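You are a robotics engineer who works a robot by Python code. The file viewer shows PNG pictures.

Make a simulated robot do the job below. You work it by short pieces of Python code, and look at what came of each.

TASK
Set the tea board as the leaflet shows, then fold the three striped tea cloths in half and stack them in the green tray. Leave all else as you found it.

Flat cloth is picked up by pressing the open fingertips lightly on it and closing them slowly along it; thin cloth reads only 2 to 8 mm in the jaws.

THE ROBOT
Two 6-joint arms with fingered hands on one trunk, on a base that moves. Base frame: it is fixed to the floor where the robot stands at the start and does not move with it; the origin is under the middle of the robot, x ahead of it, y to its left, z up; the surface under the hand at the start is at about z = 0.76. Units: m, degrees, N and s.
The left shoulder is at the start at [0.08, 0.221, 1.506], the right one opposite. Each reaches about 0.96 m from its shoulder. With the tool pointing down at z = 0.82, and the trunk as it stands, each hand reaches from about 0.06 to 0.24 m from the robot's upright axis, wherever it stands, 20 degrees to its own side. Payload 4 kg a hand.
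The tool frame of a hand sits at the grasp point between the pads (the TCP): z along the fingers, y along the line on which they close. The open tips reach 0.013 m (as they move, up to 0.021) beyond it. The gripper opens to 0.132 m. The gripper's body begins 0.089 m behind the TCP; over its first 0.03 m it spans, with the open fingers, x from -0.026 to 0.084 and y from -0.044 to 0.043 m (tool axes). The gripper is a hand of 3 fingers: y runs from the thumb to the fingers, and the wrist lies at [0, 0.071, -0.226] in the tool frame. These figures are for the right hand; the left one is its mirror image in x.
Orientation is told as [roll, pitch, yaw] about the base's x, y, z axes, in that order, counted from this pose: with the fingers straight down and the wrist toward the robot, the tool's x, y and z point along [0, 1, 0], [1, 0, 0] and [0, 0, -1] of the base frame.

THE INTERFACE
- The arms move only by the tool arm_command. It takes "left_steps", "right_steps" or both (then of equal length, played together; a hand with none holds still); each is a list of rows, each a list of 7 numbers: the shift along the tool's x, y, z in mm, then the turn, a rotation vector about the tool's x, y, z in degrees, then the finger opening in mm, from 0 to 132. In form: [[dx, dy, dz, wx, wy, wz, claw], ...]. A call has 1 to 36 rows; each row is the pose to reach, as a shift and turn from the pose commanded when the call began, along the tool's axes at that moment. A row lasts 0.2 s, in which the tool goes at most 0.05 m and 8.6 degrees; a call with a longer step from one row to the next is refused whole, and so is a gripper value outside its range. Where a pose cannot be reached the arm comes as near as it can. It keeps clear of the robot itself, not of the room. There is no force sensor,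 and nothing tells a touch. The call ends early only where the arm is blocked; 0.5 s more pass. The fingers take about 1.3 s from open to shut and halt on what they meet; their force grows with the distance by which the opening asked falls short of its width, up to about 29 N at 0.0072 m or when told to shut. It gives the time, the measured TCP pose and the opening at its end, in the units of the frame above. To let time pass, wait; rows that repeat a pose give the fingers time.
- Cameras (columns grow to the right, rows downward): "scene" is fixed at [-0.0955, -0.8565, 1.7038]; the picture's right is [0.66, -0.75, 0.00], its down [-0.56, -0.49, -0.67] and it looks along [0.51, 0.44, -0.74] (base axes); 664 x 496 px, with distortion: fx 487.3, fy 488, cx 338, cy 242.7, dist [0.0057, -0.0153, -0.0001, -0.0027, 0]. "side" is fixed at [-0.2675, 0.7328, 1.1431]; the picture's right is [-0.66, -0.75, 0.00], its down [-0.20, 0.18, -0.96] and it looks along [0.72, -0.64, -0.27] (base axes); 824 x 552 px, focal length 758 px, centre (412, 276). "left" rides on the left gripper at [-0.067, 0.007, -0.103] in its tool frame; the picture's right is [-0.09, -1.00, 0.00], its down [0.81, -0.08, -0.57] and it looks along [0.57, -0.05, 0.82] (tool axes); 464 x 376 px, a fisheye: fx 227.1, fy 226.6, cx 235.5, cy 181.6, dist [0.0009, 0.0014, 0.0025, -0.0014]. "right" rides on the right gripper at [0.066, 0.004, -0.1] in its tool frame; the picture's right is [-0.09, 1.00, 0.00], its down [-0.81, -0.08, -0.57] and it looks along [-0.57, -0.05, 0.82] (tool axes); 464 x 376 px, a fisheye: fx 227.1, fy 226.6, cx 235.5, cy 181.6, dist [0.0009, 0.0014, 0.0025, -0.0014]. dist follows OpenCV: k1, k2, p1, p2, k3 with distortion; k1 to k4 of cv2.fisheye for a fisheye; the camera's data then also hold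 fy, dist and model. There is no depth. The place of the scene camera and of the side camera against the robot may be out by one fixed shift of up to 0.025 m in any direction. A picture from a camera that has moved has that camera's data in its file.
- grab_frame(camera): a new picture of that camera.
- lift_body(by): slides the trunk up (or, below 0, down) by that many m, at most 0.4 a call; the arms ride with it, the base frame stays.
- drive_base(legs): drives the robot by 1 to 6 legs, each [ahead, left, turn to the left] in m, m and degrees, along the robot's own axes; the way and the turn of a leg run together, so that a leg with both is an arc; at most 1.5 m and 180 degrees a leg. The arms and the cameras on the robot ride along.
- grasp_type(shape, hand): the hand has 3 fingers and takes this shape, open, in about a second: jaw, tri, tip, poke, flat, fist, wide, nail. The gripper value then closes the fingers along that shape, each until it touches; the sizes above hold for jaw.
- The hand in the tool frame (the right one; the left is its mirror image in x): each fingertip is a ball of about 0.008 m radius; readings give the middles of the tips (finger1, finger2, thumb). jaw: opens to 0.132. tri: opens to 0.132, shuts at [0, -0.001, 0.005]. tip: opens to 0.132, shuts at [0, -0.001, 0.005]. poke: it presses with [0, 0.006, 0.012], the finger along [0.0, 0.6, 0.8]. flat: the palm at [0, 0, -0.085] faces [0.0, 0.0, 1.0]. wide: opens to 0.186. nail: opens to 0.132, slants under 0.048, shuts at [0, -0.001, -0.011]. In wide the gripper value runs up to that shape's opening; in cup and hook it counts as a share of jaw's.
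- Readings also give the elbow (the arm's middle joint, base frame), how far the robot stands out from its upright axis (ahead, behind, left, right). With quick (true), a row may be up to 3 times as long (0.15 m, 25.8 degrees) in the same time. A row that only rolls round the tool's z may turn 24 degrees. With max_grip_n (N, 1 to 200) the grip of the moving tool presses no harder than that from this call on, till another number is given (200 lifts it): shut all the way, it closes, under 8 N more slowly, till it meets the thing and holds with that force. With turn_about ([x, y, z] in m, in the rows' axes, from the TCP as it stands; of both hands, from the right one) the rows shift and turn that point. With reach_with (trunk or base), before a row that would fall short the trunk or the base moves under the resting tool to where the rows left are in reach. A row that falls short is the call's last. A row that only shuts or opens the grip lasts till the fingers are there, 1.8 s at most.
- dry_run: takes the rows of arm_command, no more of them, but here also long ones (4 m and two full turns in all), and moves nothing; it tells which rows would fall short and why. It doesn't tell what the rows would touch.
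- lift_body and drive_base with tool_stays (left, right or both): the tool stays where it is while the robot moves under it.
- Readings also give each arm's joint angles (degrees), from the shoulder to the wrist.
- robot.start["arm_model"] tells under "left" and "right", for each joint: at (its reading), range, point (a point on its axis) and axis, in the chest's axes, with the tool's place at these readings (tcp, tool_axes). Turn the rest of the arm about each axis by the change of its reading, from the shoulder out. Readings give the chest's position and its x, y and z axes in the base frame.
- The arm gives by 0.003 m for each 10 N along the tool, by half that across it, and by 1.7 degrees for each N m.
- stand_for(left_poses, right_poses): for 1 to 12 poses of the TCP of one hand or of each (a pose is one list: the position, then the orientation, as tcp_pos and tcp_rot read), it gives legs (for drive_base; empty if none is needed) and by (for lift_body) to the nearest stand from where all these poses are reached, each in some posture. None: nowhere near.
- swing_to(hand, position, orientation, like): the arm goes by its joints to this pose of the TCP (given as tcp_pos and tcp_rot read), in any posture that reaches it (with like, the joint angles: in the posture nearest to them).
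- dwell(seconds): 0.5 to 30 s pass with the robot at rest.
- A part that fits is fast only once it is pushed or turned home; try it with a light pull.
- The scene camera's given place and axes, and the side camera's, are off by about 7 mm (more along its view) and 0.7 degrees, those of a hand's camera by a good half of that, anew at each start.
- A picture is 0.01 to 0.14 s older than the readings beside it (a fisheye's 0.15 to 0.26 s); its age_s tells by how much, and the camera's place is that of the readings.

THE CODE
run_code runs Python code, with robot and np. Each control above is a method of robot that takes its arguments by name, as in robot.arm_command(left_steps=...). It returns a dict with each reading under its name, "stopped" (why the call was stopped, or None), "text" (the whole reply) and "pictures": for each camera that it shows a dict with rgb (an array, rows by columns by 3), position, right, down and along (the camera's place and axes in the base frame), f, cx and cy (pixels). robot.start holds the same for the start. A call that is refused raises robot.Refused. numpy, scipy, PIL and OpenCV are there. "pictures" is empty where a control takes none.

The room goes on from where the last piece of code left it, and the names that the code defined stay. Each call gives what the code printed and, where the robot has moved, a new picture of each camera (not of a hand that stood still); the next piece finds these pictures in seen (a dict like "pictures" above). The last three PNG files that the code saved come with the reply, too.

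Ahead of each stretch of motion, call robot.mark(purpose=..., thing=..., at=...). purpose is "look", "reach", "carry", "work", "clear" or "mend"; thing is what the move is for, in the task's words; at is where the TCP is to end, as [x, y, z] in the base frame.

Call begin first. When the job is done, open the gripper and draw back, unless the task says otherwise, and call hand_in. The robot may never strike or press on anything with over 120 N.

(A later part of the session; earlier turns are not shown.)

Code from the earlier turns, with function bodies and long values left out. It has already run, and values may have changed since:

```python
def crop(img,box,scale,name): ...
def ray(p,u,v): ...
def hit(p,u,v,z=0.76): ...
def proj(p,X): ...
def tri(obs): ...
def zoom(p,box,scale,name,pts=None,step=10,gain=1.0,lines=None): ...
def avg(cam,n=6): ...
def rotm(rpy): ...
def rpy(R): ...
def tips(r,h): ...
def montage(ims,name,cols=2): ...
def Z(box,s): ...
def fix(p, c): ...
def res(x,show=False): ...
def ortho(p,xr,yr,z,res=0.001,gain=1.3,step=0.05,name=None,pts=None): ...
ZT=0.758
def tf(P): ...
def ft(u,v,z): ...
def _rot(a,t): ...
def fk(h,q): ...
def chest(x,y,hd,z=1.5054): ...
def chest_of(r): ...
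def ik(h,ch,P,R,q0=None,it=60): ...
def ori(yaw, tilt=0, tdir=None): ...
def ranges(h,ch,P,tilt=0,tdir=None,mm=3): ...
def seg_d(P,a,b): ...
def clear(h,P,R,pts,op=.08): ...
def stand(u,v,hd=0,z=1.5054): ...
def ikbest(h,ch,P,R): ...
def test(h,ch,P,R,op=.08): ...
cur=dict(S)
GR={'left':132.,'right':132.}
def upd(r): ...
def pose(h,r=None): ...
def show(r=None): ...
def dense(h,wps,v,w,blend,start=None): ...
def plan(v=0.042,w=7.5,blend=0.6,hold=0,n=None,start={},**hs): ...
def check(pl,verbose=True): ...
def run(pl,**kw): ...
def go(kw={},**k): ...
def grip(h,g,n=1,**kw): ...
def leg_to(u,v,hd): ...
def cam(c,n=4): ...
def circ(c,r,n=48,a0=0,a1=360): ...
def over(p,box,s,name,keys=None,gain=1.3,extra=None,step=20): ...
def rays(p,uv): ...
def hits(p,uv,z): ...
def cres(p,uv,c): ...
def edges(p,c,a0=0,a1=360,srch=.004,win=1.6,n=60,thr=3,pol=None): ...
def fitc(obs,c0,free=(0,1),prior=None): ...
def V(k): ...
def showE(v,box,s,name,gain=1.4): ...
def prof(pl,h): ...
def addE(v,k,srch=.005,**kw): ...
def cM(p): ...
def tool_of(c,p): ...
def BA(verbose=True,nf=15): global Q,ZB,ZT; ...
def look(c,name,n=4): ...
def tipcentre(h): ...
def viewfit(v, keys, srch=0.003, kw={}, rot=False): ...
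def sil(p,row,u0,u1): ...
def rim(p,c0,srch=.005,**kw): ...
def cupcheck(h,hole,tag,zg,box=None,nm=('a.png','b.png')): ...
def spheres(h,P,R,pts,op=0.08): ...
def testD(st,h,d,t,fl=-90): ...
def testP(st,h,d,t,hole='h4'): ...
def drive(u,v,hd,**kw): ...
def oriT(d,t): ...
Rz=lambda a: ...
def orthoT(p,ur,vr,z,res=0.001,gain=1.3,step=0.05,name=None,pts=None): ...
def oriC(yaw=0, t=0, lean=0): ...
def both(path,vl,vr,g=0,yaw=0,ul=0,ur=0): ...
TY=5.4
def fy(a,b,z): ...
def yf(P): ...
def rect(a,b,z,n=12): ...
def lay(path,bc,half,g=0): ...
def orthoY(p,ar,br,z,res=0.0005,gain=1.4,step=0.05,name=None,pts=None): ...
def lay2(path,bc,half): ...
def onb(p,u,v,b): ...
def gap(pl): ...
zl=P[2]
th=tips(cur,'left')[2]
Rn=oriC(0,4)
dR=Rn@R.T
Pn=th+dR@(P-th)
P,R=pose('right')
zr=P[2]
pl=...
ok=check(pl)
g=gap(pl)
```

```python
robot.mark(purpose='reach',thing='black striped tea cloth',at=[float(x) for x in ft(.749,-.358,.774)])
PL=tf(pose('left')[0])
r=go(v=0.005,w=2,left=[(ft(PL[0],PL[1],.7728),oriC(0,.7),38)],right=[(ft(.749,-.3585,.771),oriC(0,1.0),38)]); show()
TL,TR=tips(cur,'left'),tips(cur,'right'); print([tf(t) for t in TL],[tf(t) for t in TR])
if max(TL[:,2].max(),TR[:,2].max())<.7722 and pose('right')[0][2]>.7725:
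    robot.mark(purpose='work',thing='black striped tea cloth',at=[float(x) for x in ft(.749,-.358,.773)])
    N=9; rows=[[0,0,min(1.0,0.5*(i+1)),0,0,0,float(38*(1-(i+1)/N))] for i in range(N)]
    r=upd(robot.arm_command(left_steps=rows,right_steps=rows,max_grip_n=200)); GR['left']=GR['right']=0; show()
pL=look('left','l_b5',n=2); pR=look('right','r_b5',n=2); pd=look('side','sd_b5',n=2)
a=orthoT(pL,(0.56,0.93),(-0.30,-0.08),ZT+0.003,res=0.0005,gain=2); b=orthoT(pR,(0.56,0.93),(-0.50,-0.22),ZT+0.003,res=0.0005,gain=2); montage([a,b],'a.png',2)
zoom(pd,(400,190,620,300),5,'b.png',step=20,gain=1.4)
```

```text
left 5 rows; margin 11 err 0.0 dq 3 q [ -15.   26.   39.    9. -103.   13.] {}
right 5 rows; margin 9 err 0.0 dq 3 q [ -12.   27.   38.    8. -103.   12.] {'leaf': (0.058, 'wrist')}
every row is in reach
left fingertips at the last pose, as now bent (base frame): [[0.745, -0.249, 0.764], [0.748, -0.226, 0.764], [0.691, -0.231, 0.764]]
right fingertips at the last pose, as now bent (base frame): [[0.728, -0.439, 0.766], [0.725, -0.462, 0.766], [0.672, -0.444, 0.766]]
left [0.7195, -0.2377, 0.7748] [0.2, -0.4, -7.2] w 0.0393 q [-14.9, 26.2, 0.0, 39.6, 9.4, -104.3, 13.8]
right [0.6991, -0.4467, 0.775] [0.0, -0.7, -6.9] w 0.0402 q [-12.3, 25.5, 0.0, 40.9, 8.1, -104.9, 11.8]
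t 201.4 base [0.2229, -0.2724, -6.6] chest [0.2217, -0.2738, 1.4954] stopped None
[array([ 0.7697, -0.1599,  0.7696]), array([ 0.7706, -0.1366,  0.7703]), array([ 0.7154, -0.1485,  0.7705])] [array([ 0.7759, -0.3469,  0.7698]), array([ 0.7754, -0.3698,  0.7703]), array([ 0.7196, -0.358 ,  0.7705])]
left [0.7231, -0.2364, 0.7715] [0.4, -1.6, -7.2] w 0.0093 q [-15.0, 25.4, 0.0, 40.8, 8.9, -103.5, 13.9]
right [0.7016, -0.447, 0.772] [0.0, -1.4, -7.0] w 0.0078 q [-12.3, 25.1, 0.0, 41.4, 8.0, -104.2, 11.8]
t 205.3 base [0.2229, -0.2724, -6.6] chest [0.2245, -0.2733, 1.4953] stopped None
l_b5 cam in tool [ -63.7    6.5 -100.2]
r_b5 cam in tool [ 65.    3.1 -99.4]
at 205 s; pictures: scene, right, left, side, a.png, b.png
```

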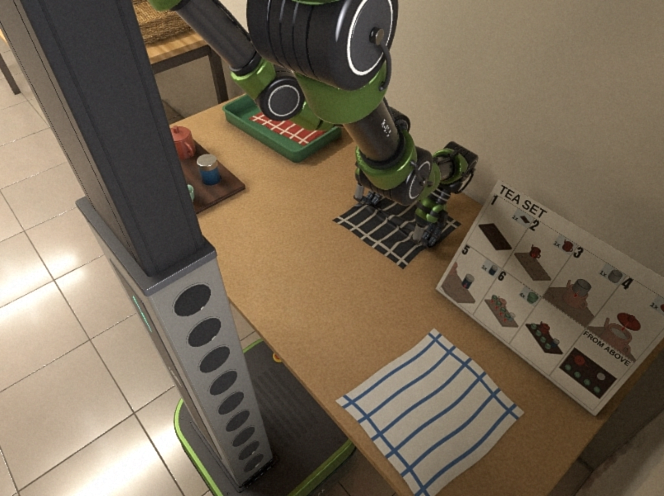

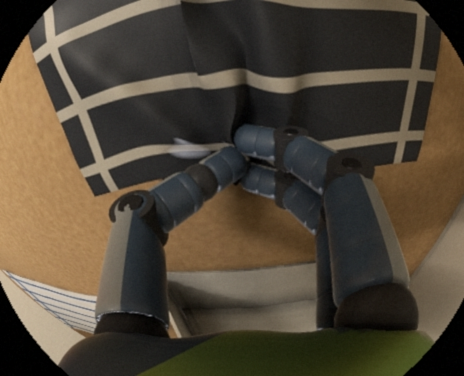

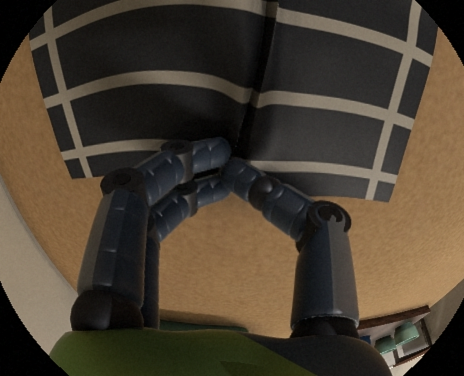

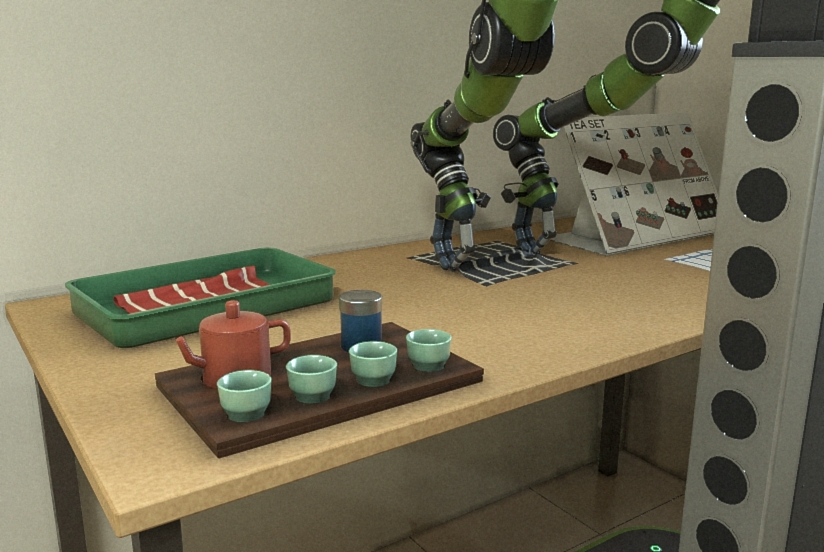

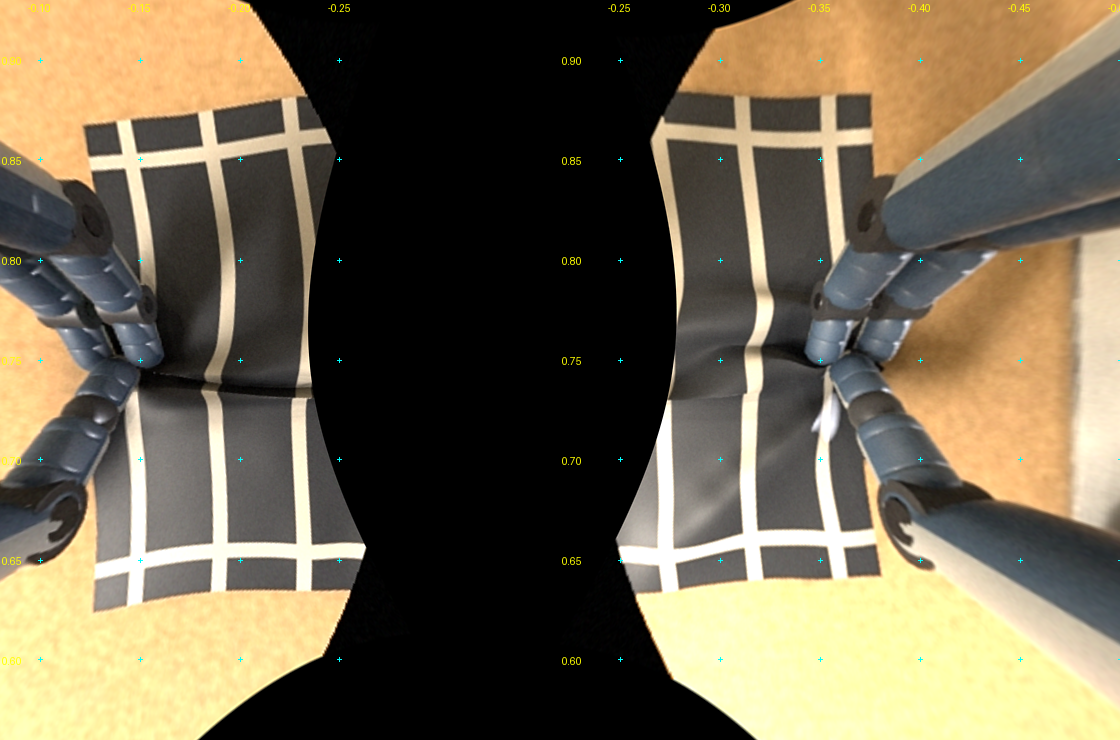

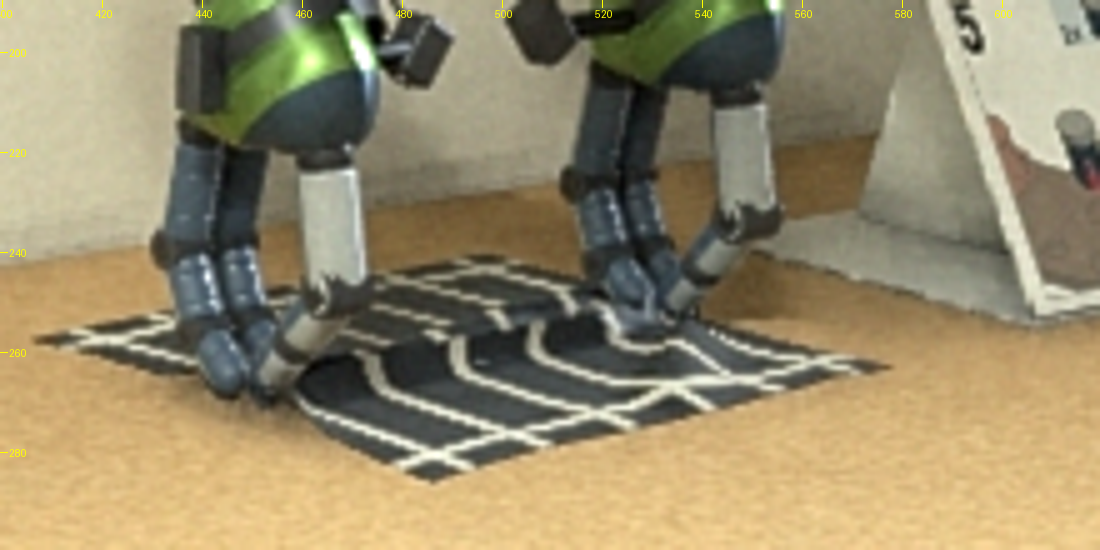

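```python
PL=tf(pose('left')[0]); PR=tf(pose('right')[0]); print(PL,PR); u0=(PL[0]+PR[0])/2
path=[(u0,.80,6),(u0+.001,.83,15),(u0+.002,.87,25),(u0+.002,.92,33),(u0+.002,.968,40)]
pl=plan(v=0.02,w=5,**both(path,PL[1],PR[1])); ok=check(pl); print(gap(pl))
if ok:
    robot.mark(purpose='work',thing='black striped tea cloth (fold in half)',at=[float(x) for x in ft(u0,PR[1],.968)])
    r=run(pl); show()
    pL=look('left','l_b6',n=1); pR=look('right','r_b6',n=1); pd=look('side','sd_b6',n=3); ps=look('scene','sc_b6',n=1)
    a=zoom(pL,(200,0,370,200),4,'a.png',step=20,gain=2); b=zoom(pR,(110,0,280,200),4,'b.png',step=20,gain=2); montage([a,b],'a.png',2)
    zoom(pd,(420,140,580,265),8,'b.png',step=20,gain=1.5)
```

```text
[ 0.7465 -0.1465  0.7715] [ 0.7508 -0.3582  0.772 ]
left 13 rows; margin 6 err 0.0 dq 10 q [ -21.   -4.  111.    0. -108.   20.] {}
right 13 rows; margin 5 err 0.0 dq 10 q [ -18.   -5.  112.   -0. -108.   18.] {'leaf': (0.059, 'wrist')}
every row is in reach
left fingertips at the last pose, as now bent (base frame): [[0.731, -0.248, 0.968], [0.732, -0.224, 0.967], [0.721, -0.235, 0.962]]
right fingertips at the last pose, as now bent (base frame): [[0.709, -0.435, 0.967], [0.706, -0.459, 0.969], [0.697, -0.446, 0.962]]
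(0.021, 0, 'cam', 'cam')
left [0.7243, -0.2359, 0.9643] [0.3, -39.3, -7.3] w 0.0075 q [-21.0, -4.1, 0.0, 111.5, 0.0, -108.0, 20.7]
right [0.7004, -0.4462, 0.9658] [-0.4, -39.3, -6.9] w 0.0075 q [-18.2, -4.8, 0.0, 112.5, -0.1, -108.3, 18.5]
t 208.5 base [0.2229, -0.2723, -6.6] chest [0.2232, -0.2731, 1.4952] stopped None
l_b6 cam in tool [-61.7   7.3 -98.5]
r_b6 cam in tool [  65.4    1.7 -100.3]
at 210 s; pictures: scene, right, left, side, a.png, b.png
```

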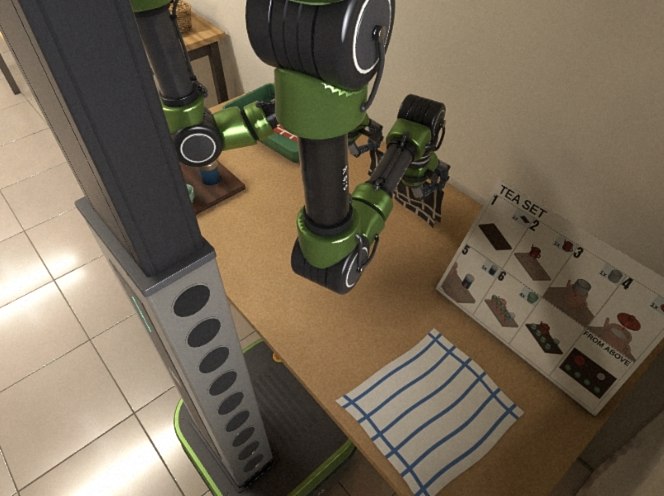

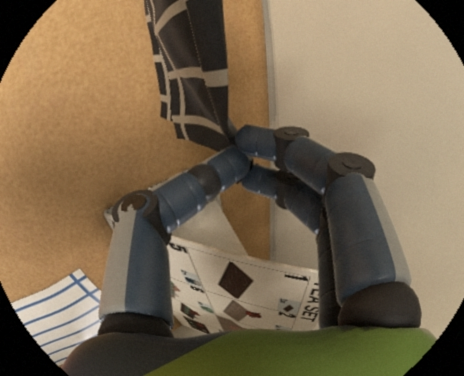

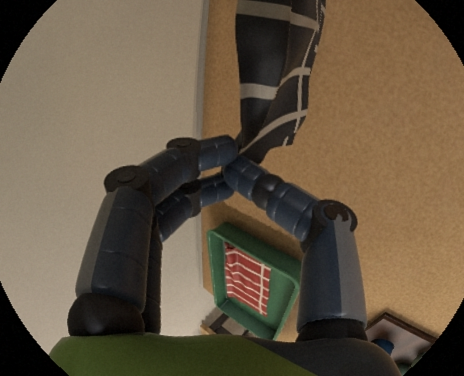

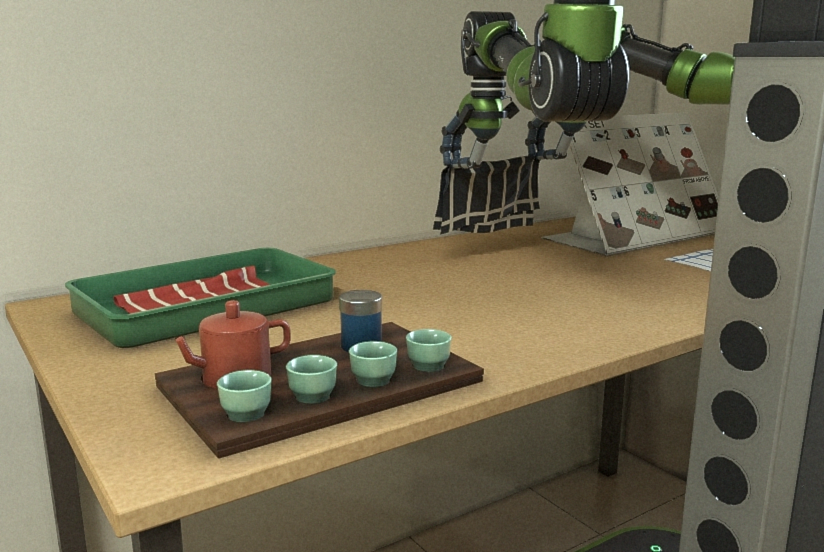

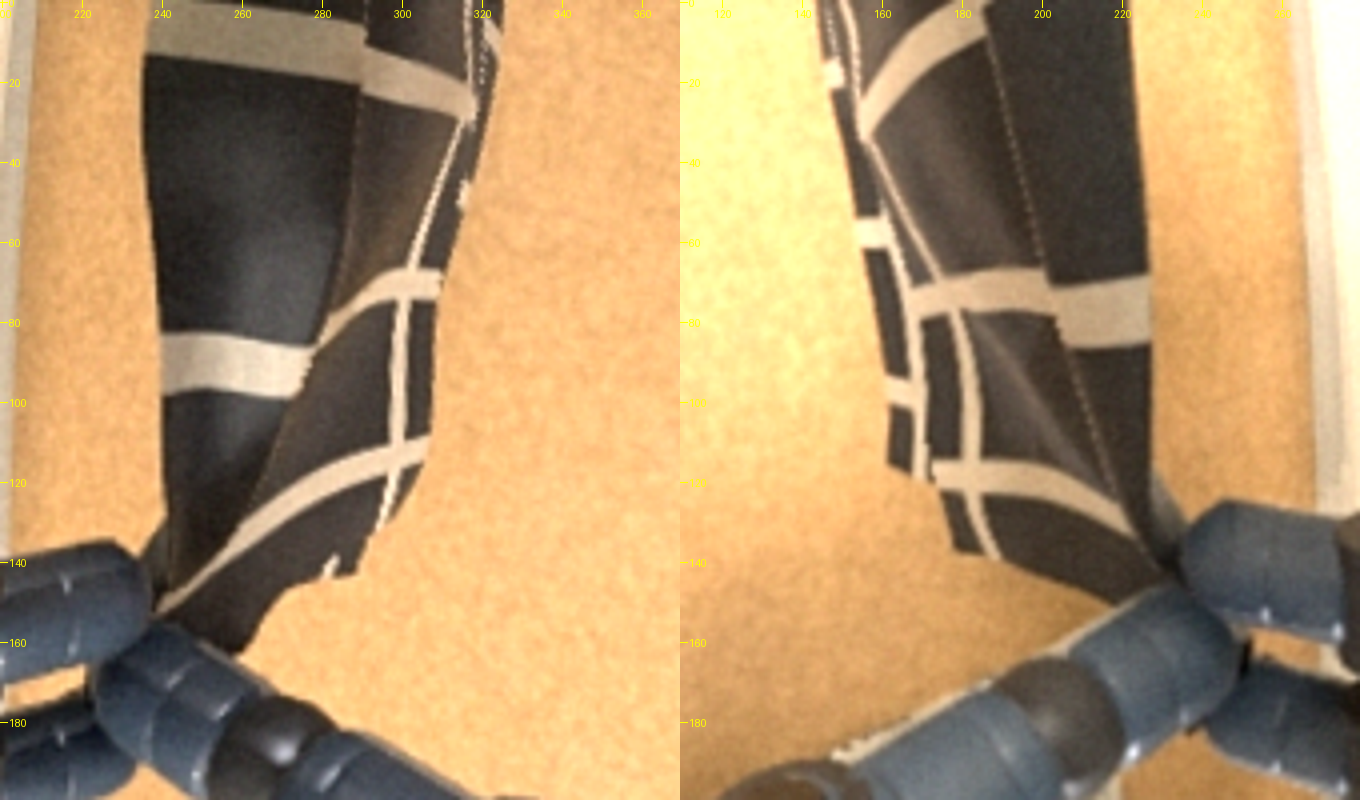

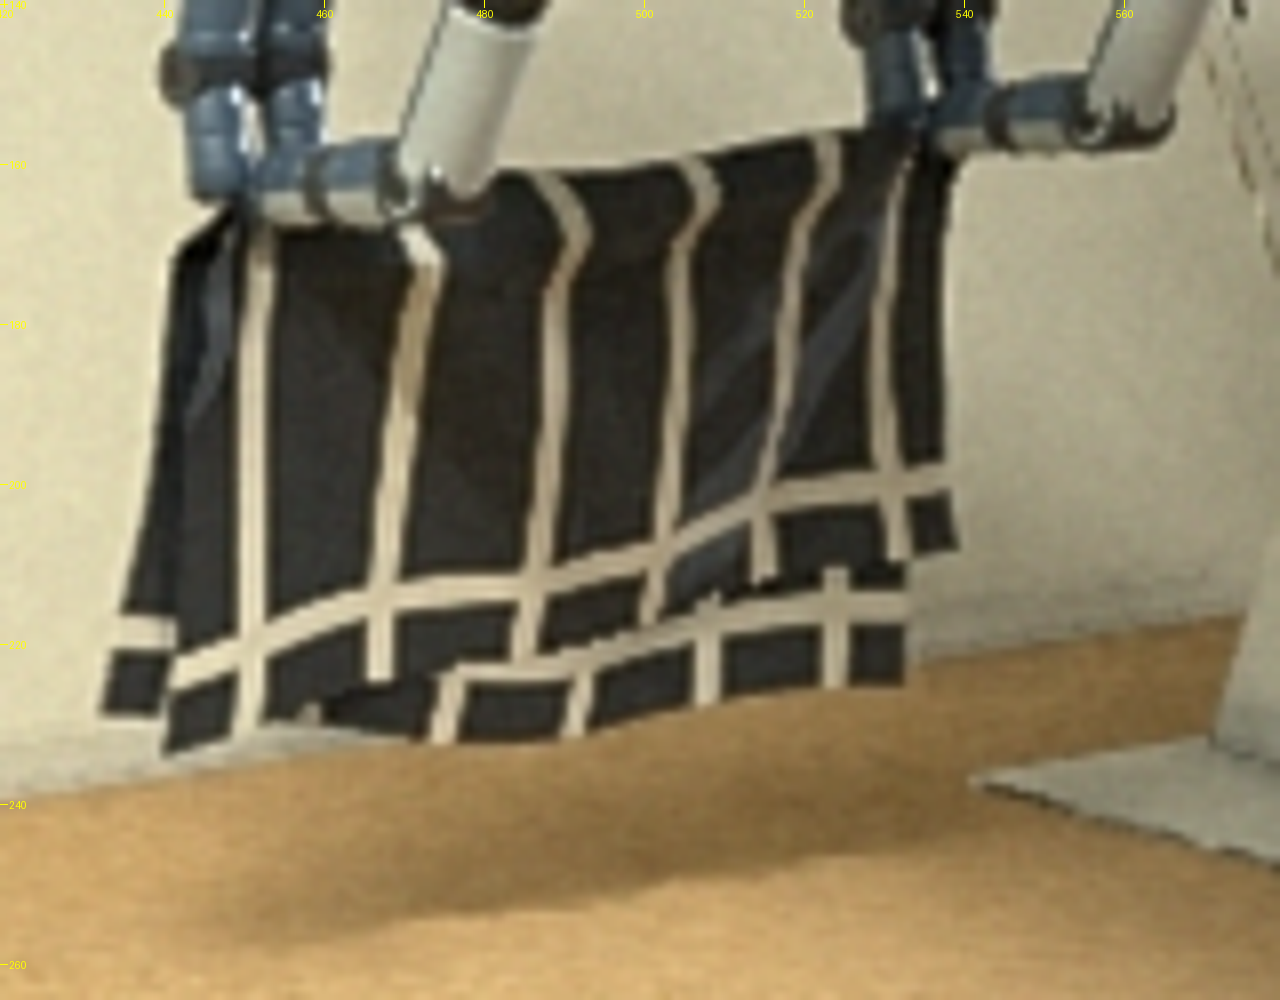

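```python
ps=look('scene','sc_b6',n=3); zoom(ps,(380,160,470,240),11,'c.png',step=10,gain=2)
PLh,PRh=pose('left')[0],pose('right')[0]
for nm,ob,Ph in [('R near',[(pd,539,208),(pR,177,137)],PRh),('R far',[(pd,532.5,225),(pR,161.5,116)],PRh),('L near',[(pd,439.7,233.5),(pL,304,120)],PLh),('L far',[(pd,432,228.7),(pL,288.5,143)],PLh),('Rstripe near',[(pd,532,209.3),(pR,172.5,117)],PRh),('Rstripe far',[(pd,524,225.2),(pR,161,97)],PRh)]:
    X,e=tri(ob); print(nm,tf(X),e,'rel',(tf(X)-tf(Ph)).round(3),round(np.linalg.norm(X-Ph),3))
pR=look('right','r_b6',n=3); zoom(pR,(130,0,290,200),5,'a.png',step=20,gain=2.6)
```

```text
R near [ 0.7612 -0.3799  0.8517] [array([ 0.4, -0. ]), array([ 0.4, -0.8])] rel [ 0.012 -0.022 -0.114] 0.117
R far [ 0.7621 -0.3644  0.8178] [array([0.3, 0. ]), array([ 0.2, -0.5])] rel [ 0.012 -0.007 -0.148] 0.149
L near [ 0.7681 -0.1366  0.8253] [array([2.1, 1.1]), array([-3.6,  2.1])] rel [ 0.02   0.009 -0.139] 0.141
L far [ 0.7705 -0.1149  0.8391] [array([-0.1, -0.1]), array([ 0.3, -0.1])] rel [ 0.023  0.031 -0.125] 0.131
Rstripe near [ 0.761  -0.3594  0.8512] [array([0.1, 0. ]), array([ 0.1, -0.2])] rel [ 0.011 -0.002 -0.115] 0.115
Rstripe far [ 0.7656 -0.3438  0.8192] [array([0.2, 0. ]), array([ 0.2, -0.3])] rel [ 0.016  0.014 -0.147] 0.148
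r_b6 cam in tool [  65.4    1.6 -100.2]
at 216 s; pictures: c.png, a.png
```

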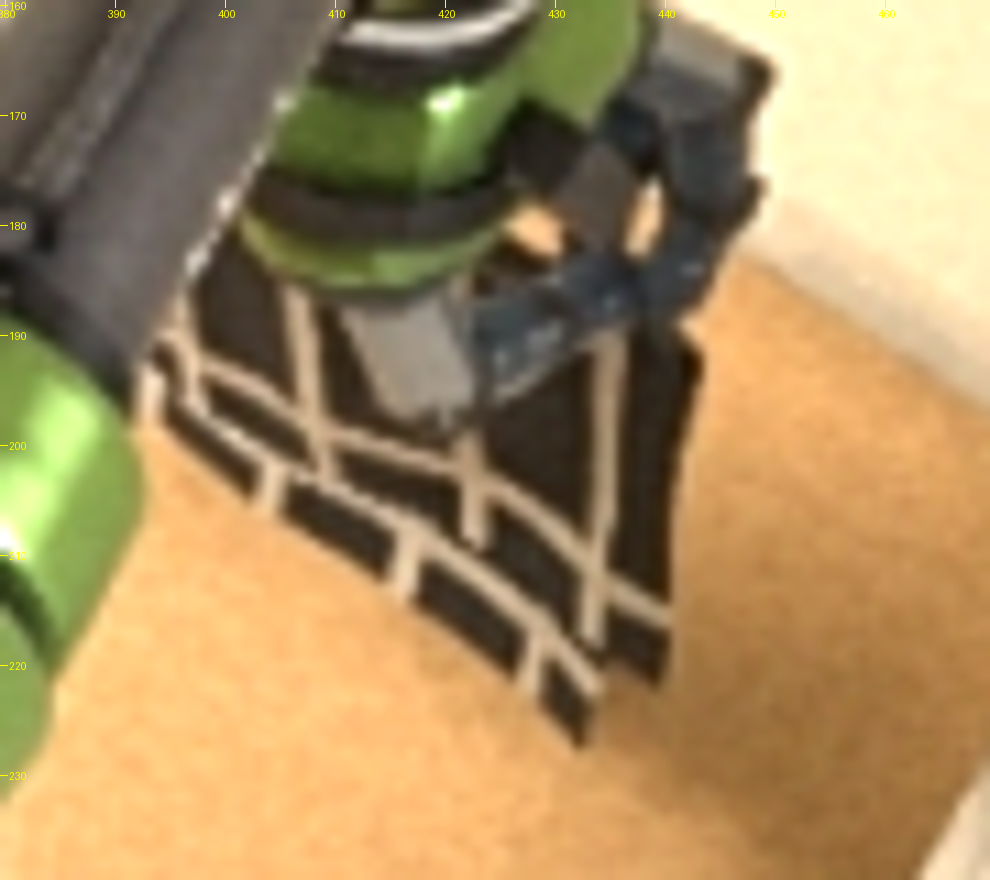

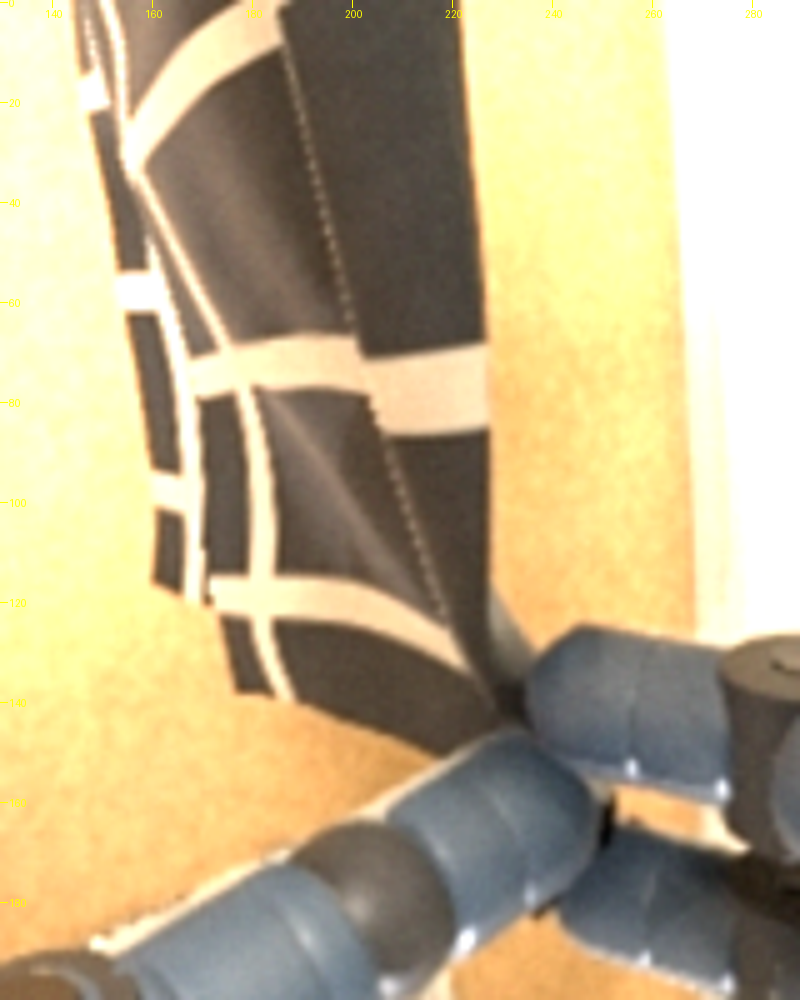

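```python
robot.mark(purpose='carry',thing='black striped tea cloth',at=[float(x) for x in fy(.058,-.131,.803)])
r=drive(.247,.182,5.4); show(); print(yf(pose('left')[0]),yf(pose('right')[0]))
half=(yf(pose('left')[0])[1]-yf(pose('right')[0])[1])/2; print(half)
```

```text
leg [0.014 0.425 0.   ] 5.0 -> [0.2437 0.1809 0.    ] 5.3 None
left [0.7633, 0.2298, 0.9645] [0.4, -39.3, -2.1] w 0.0075 q [-21.0, -4.1, 0.0, 111.5, 0.0, -108.0, 20.7]
right [0.7593, 0.0184, 0.9654] [-0.3, -39.6, -1.6] w 0.0075 q [-18.2, -5.0, 0.0, 112.5, -0.3, -107.9, 18.5]
t 219.3 base [0.2639, 0.1499, -1.7] chest [0.2677, 0.1455, 1.4952] stopped None
[-0.0638  0.0091  0.9645] [-0.0619 -0.2023  0.9654]
0.1057
at 220 s; pictures: scene, right, left, side
```

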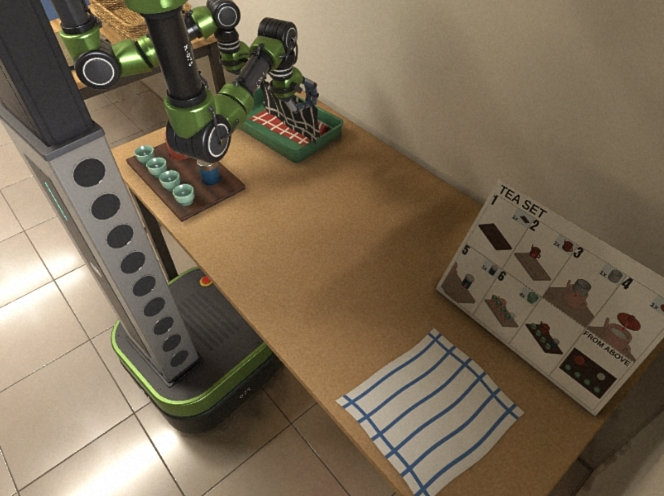

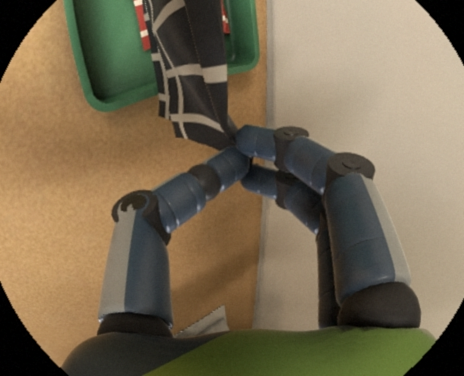

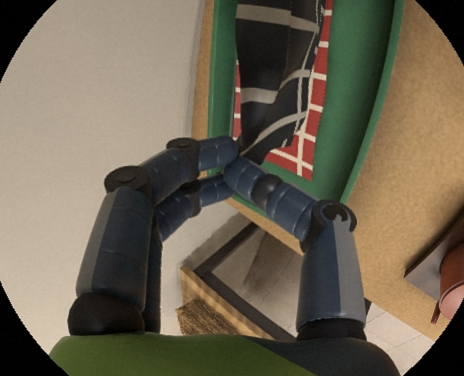

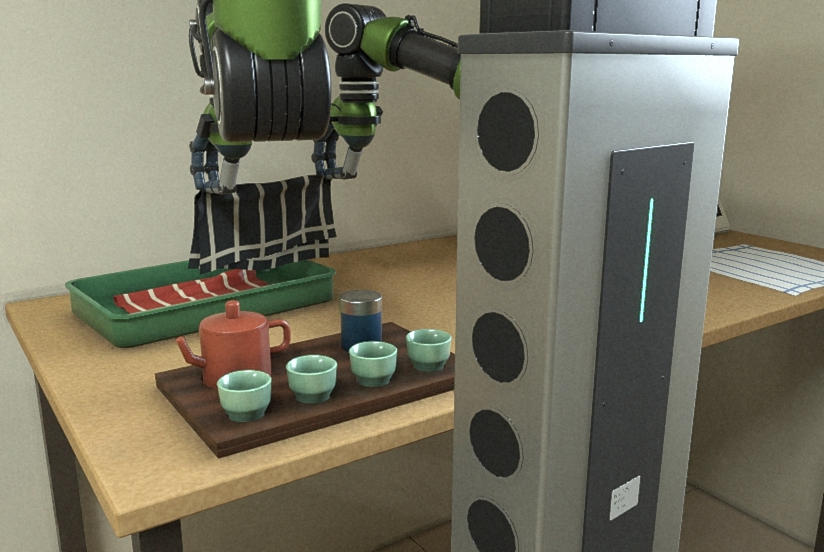

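```python
path=[(-.08,.963,39),(-.098,.918,35),(-.074,.892,31),(-.022,.862,30),(.024,.832,30),(.059,.804,30)]
pl=plan(v=[.026,.02,.018,.018,.016,.014],w=5,**lay(path,-.025,half)); ok=check(pl)
for P,R,g in pl[1]['right'][:7]: print(yf(P))
if ok:
    robot.mark(purpose='carry',thing='black striped tea cloth',at=[float(x) for x in fy(.059,-.131,.804)])
    r=run(pl); show(); print(yf(pose('left')[0]),yf(pose('right')[0]))
    pL=look('left','l_b7',n=1); pR=look('right','r_b7',n=1); pd=look('side','sd_b7',n=1); ps=look('scene','sc_b7',n=1)
    a=orthoY(pL,(-.13,.15),(-.04,.2),.772,gain=2); b=orthoY(pR,(-.13,.15),(-.22,.02),.772,gain=2); montage([a,b],'a.png',2)
    zoom(pd,(50,200,370,360),4,'b.png',step=20,gain=1.3)
    zoom(ps,(215,60,355,170),8,'c.png',step=20,gain=1.5)
```

```text
left 20 rows; margin 7 err 0.0 dq 5 q [ -6.  21.  54.   1. -85.   6.] {}
right 20 rows; margin 7 err 0.0 dq 6 q [-20.  28.  43.   3. -81.  19.] {}
every row is in reach
left fingertips at the last pose, as now bent (base frame): [[0.895, 0.288, 0.804], [0.895, 0.312, 0.804], [0.885, 0.3, 0.802]]
right fingertips at the last pose, as now bent (base frame): [[0.889, 0.099, 0.804], [0.888, 0.075, 0.805], [0.879, 0.088, 0.802]]
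[-0.0634 -0.1965  0.9652]
[-0.0677 -0.179   0.9646]
[-0.0739 -0.1552  0.9636]
[-0.0802 -0.1368  0.9588]
[-0.0871 -0.1311  0.945 ]
[-0.0929 -0.1307  0.9277]
[-0.0909 -0.1307  0.9124]
left [0.8885, 0.2998, 0.8032] [-0.1, -29.9, -1.6] w 0.0075 q [-6.3, 20.2, 0.0, 55.5, 1.1, -85.6, 6.0]
right [0.8827, 0.0882, 0.8041] [-0.1, -30.2, -1.7] w 0.0075 q [-20.0, 26.2, 0.0, 46.3, 3.3, -81.5, 19.6]
t 228.6 base [0.2639, 0.1502, -1.7] chest [0.2699, 0.1491, 1.4952] stopped None
[0.0593 0.0826 0.8032] [ 0.0595 -0.1291  0.8041]
l_b7 cam in tool [-62.6   6.8 -99.7]
r_b7 cam in tool [  65.2    3.  -100.1]
at 229 s; pictures: scene, right, left, side, a.png, b.png, c.png
```

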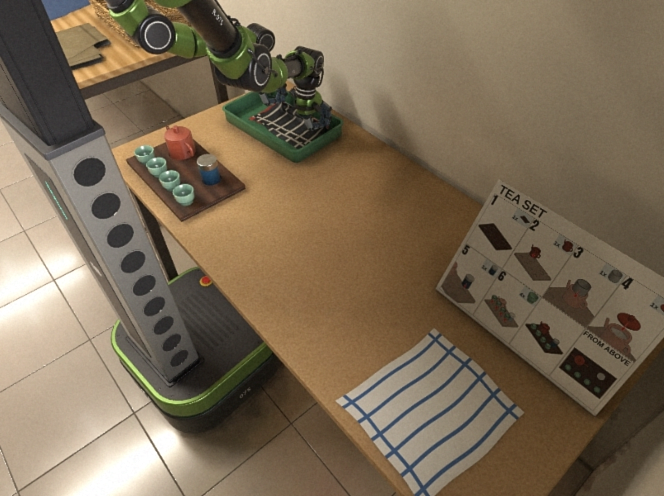

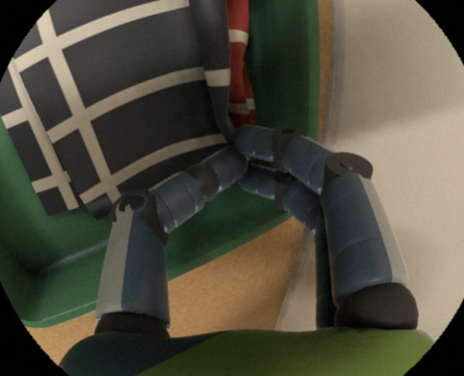

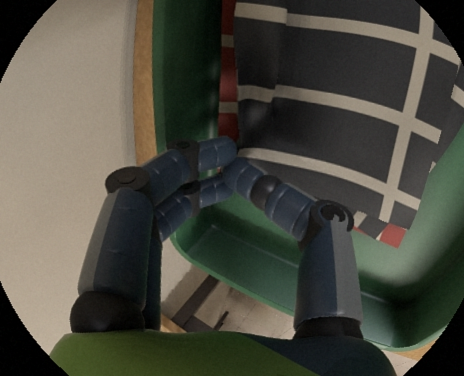

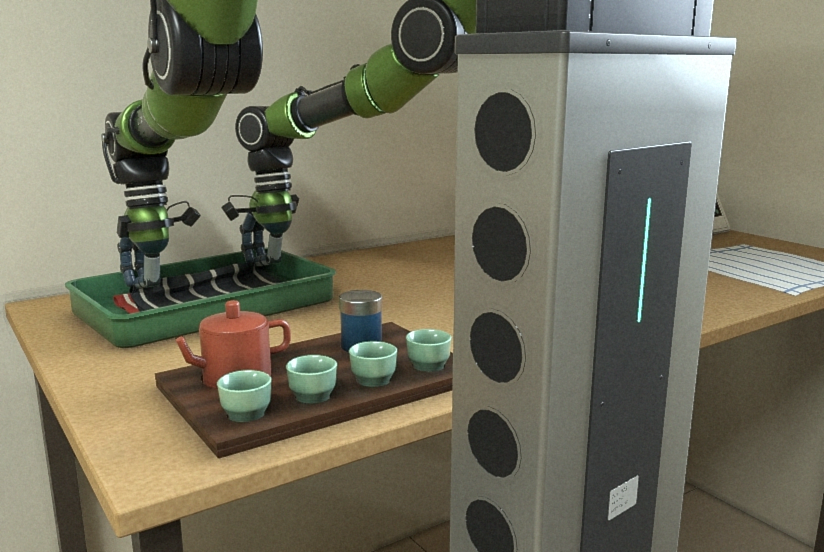

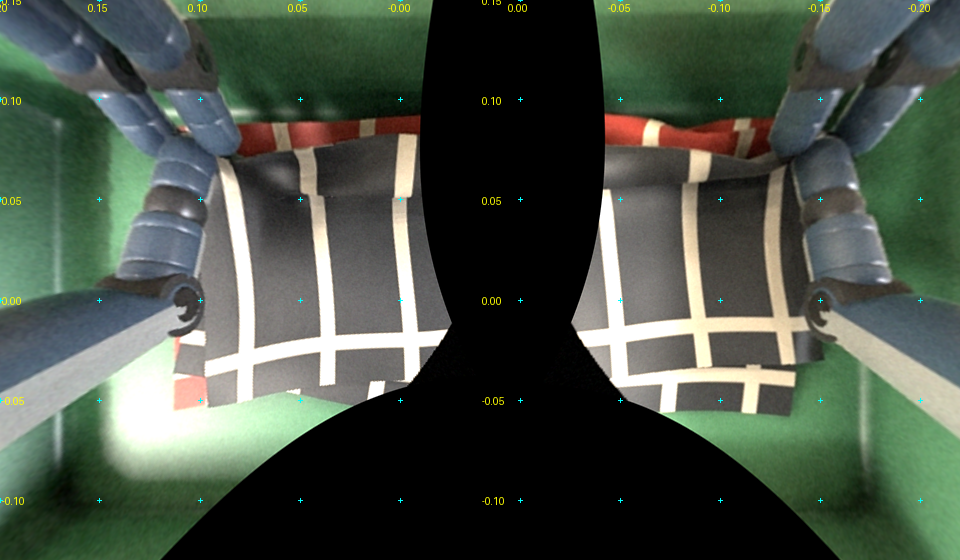

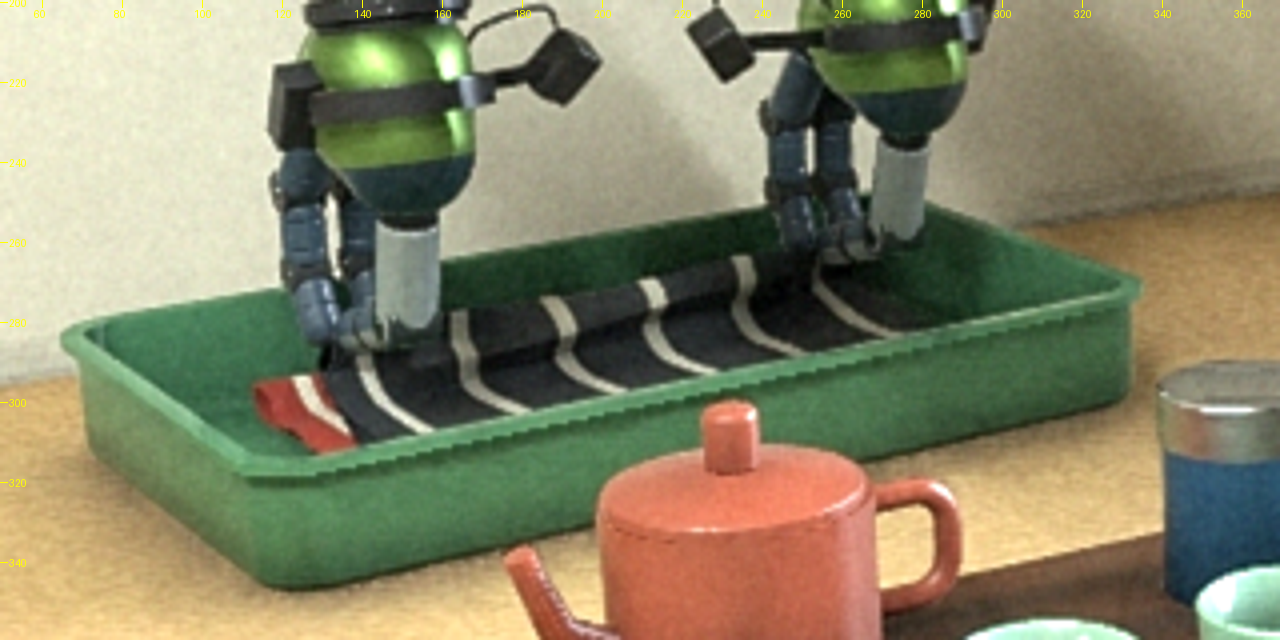

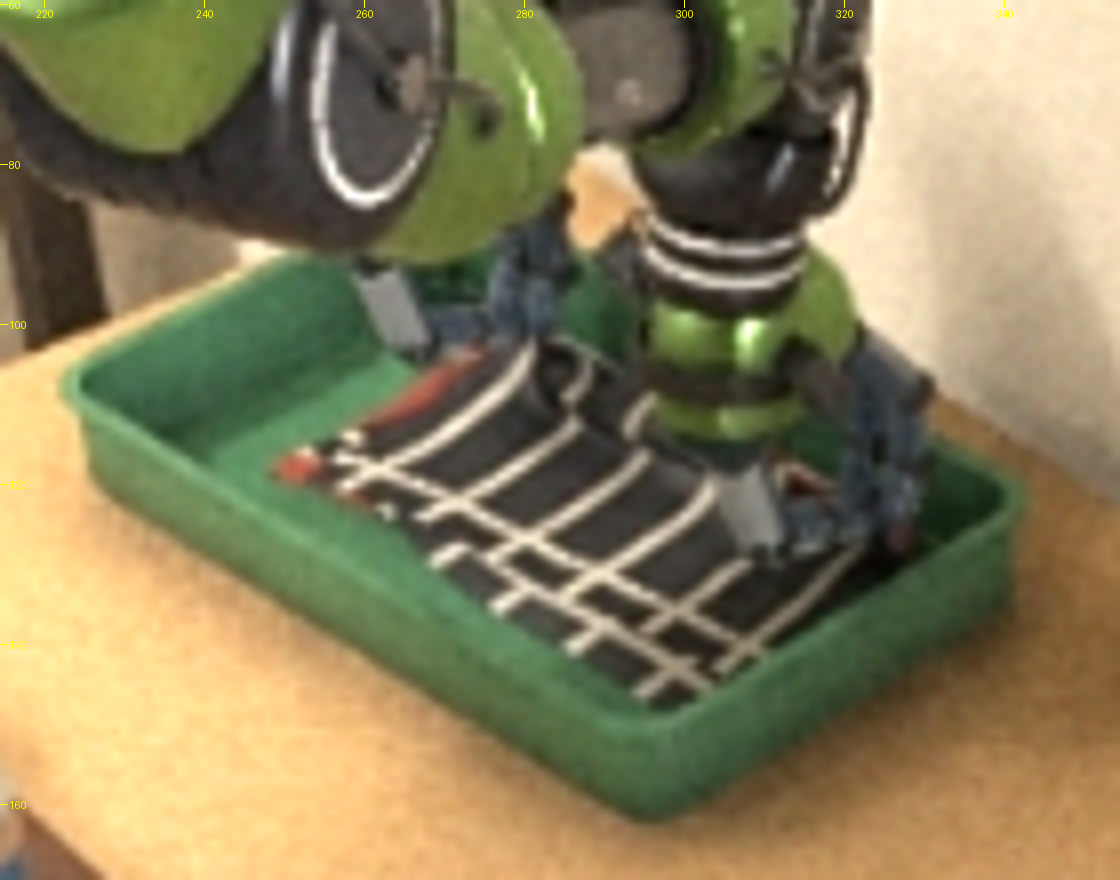

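```python
robot.mark(purpose='clear',thing='black striped tea cloth',at=[float(x) for x in fy(.025,-.14,.85)])
r=grip(['left','right'],24,n=2)
pl=plan(v={'left':[.015,.025],'right':[.012,.015]},w=5,left=[(fy(.057,.083,.835),oriC(TY,30),26),(fy(.02,.09,.885),oriC(TY,31),38)],right=[(fy(.057,-.13,.832),oriC(TY,30),26),(fy(.027,-.14,.852),oriC(TY,30),56)]); ok=check(pl)
if ok:
    r=run(pl); show()
    pL=look('left','l_b8',n=2); pR=look('right','r_b8',n=3); pd=look('side','sd_b8',n=2); ps=look('scene','sc_b8',n=2)
    a=orthoY(pL,(-.13,.15),(-.06,.2),.772,gain=2); b=orthoY(pR,(-.13,.15),(-.22,.02),.768,gain=2); montage([a,b],'a.png',2)
    zoom(pd,(50,200,370,360),4,'b.png',step=20,gain=1.3)
    zoom(ps,(215,60,355,170),8,'c.png',step=20,gain=1.5)
```

```text
left 7 rows; margin 13 err 0.0 dq 7 q [  -6.   10.   83.    1. -102.    6.] {}
right 7 rows; margin 20 err 0.0 dq 5 q [-20.  17.  68.   3. -95.  20.] {}
every row is in reach
left fingertips at the last pose, as now bent (base frame): [[0.869, 0.296, 0.89], [0.87, 0.32, 0.89], [0.834, 0.309, 0.87]]
right fingertips at the last pose, as now bent (base frame): [[0.87, 0.089, 0.858], [0.869, 0.065, 0.858], [0.834, 0.078, 0.838]]
left [0.8494, 0.3085, 0.8853] [0.2, -30.9, -1.8] w 0.039 q [-6.1, 9.6, 0.0, 84.2, 0.7, -102.7, 6.0]
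right [0.8503, 0.0779, 0.8526] [0.0, -30.3, -1.7] w 0.054 q [-20.1, 16.3, 0.0, 69.7, 3.3, -95.0, 20.4]
t 232.1 base [0.2639, 0.1502, -1.7] chest [0.2694, 0.149, 1.4952] stopped None
l_b8 cam in tool [-62.7   7.  -99.8]
r_b8 cam in tool [  65.4    2.7 -100.2]
at 232 s; pictures: scene, right, left, side, a.png, b.png, c.png
```

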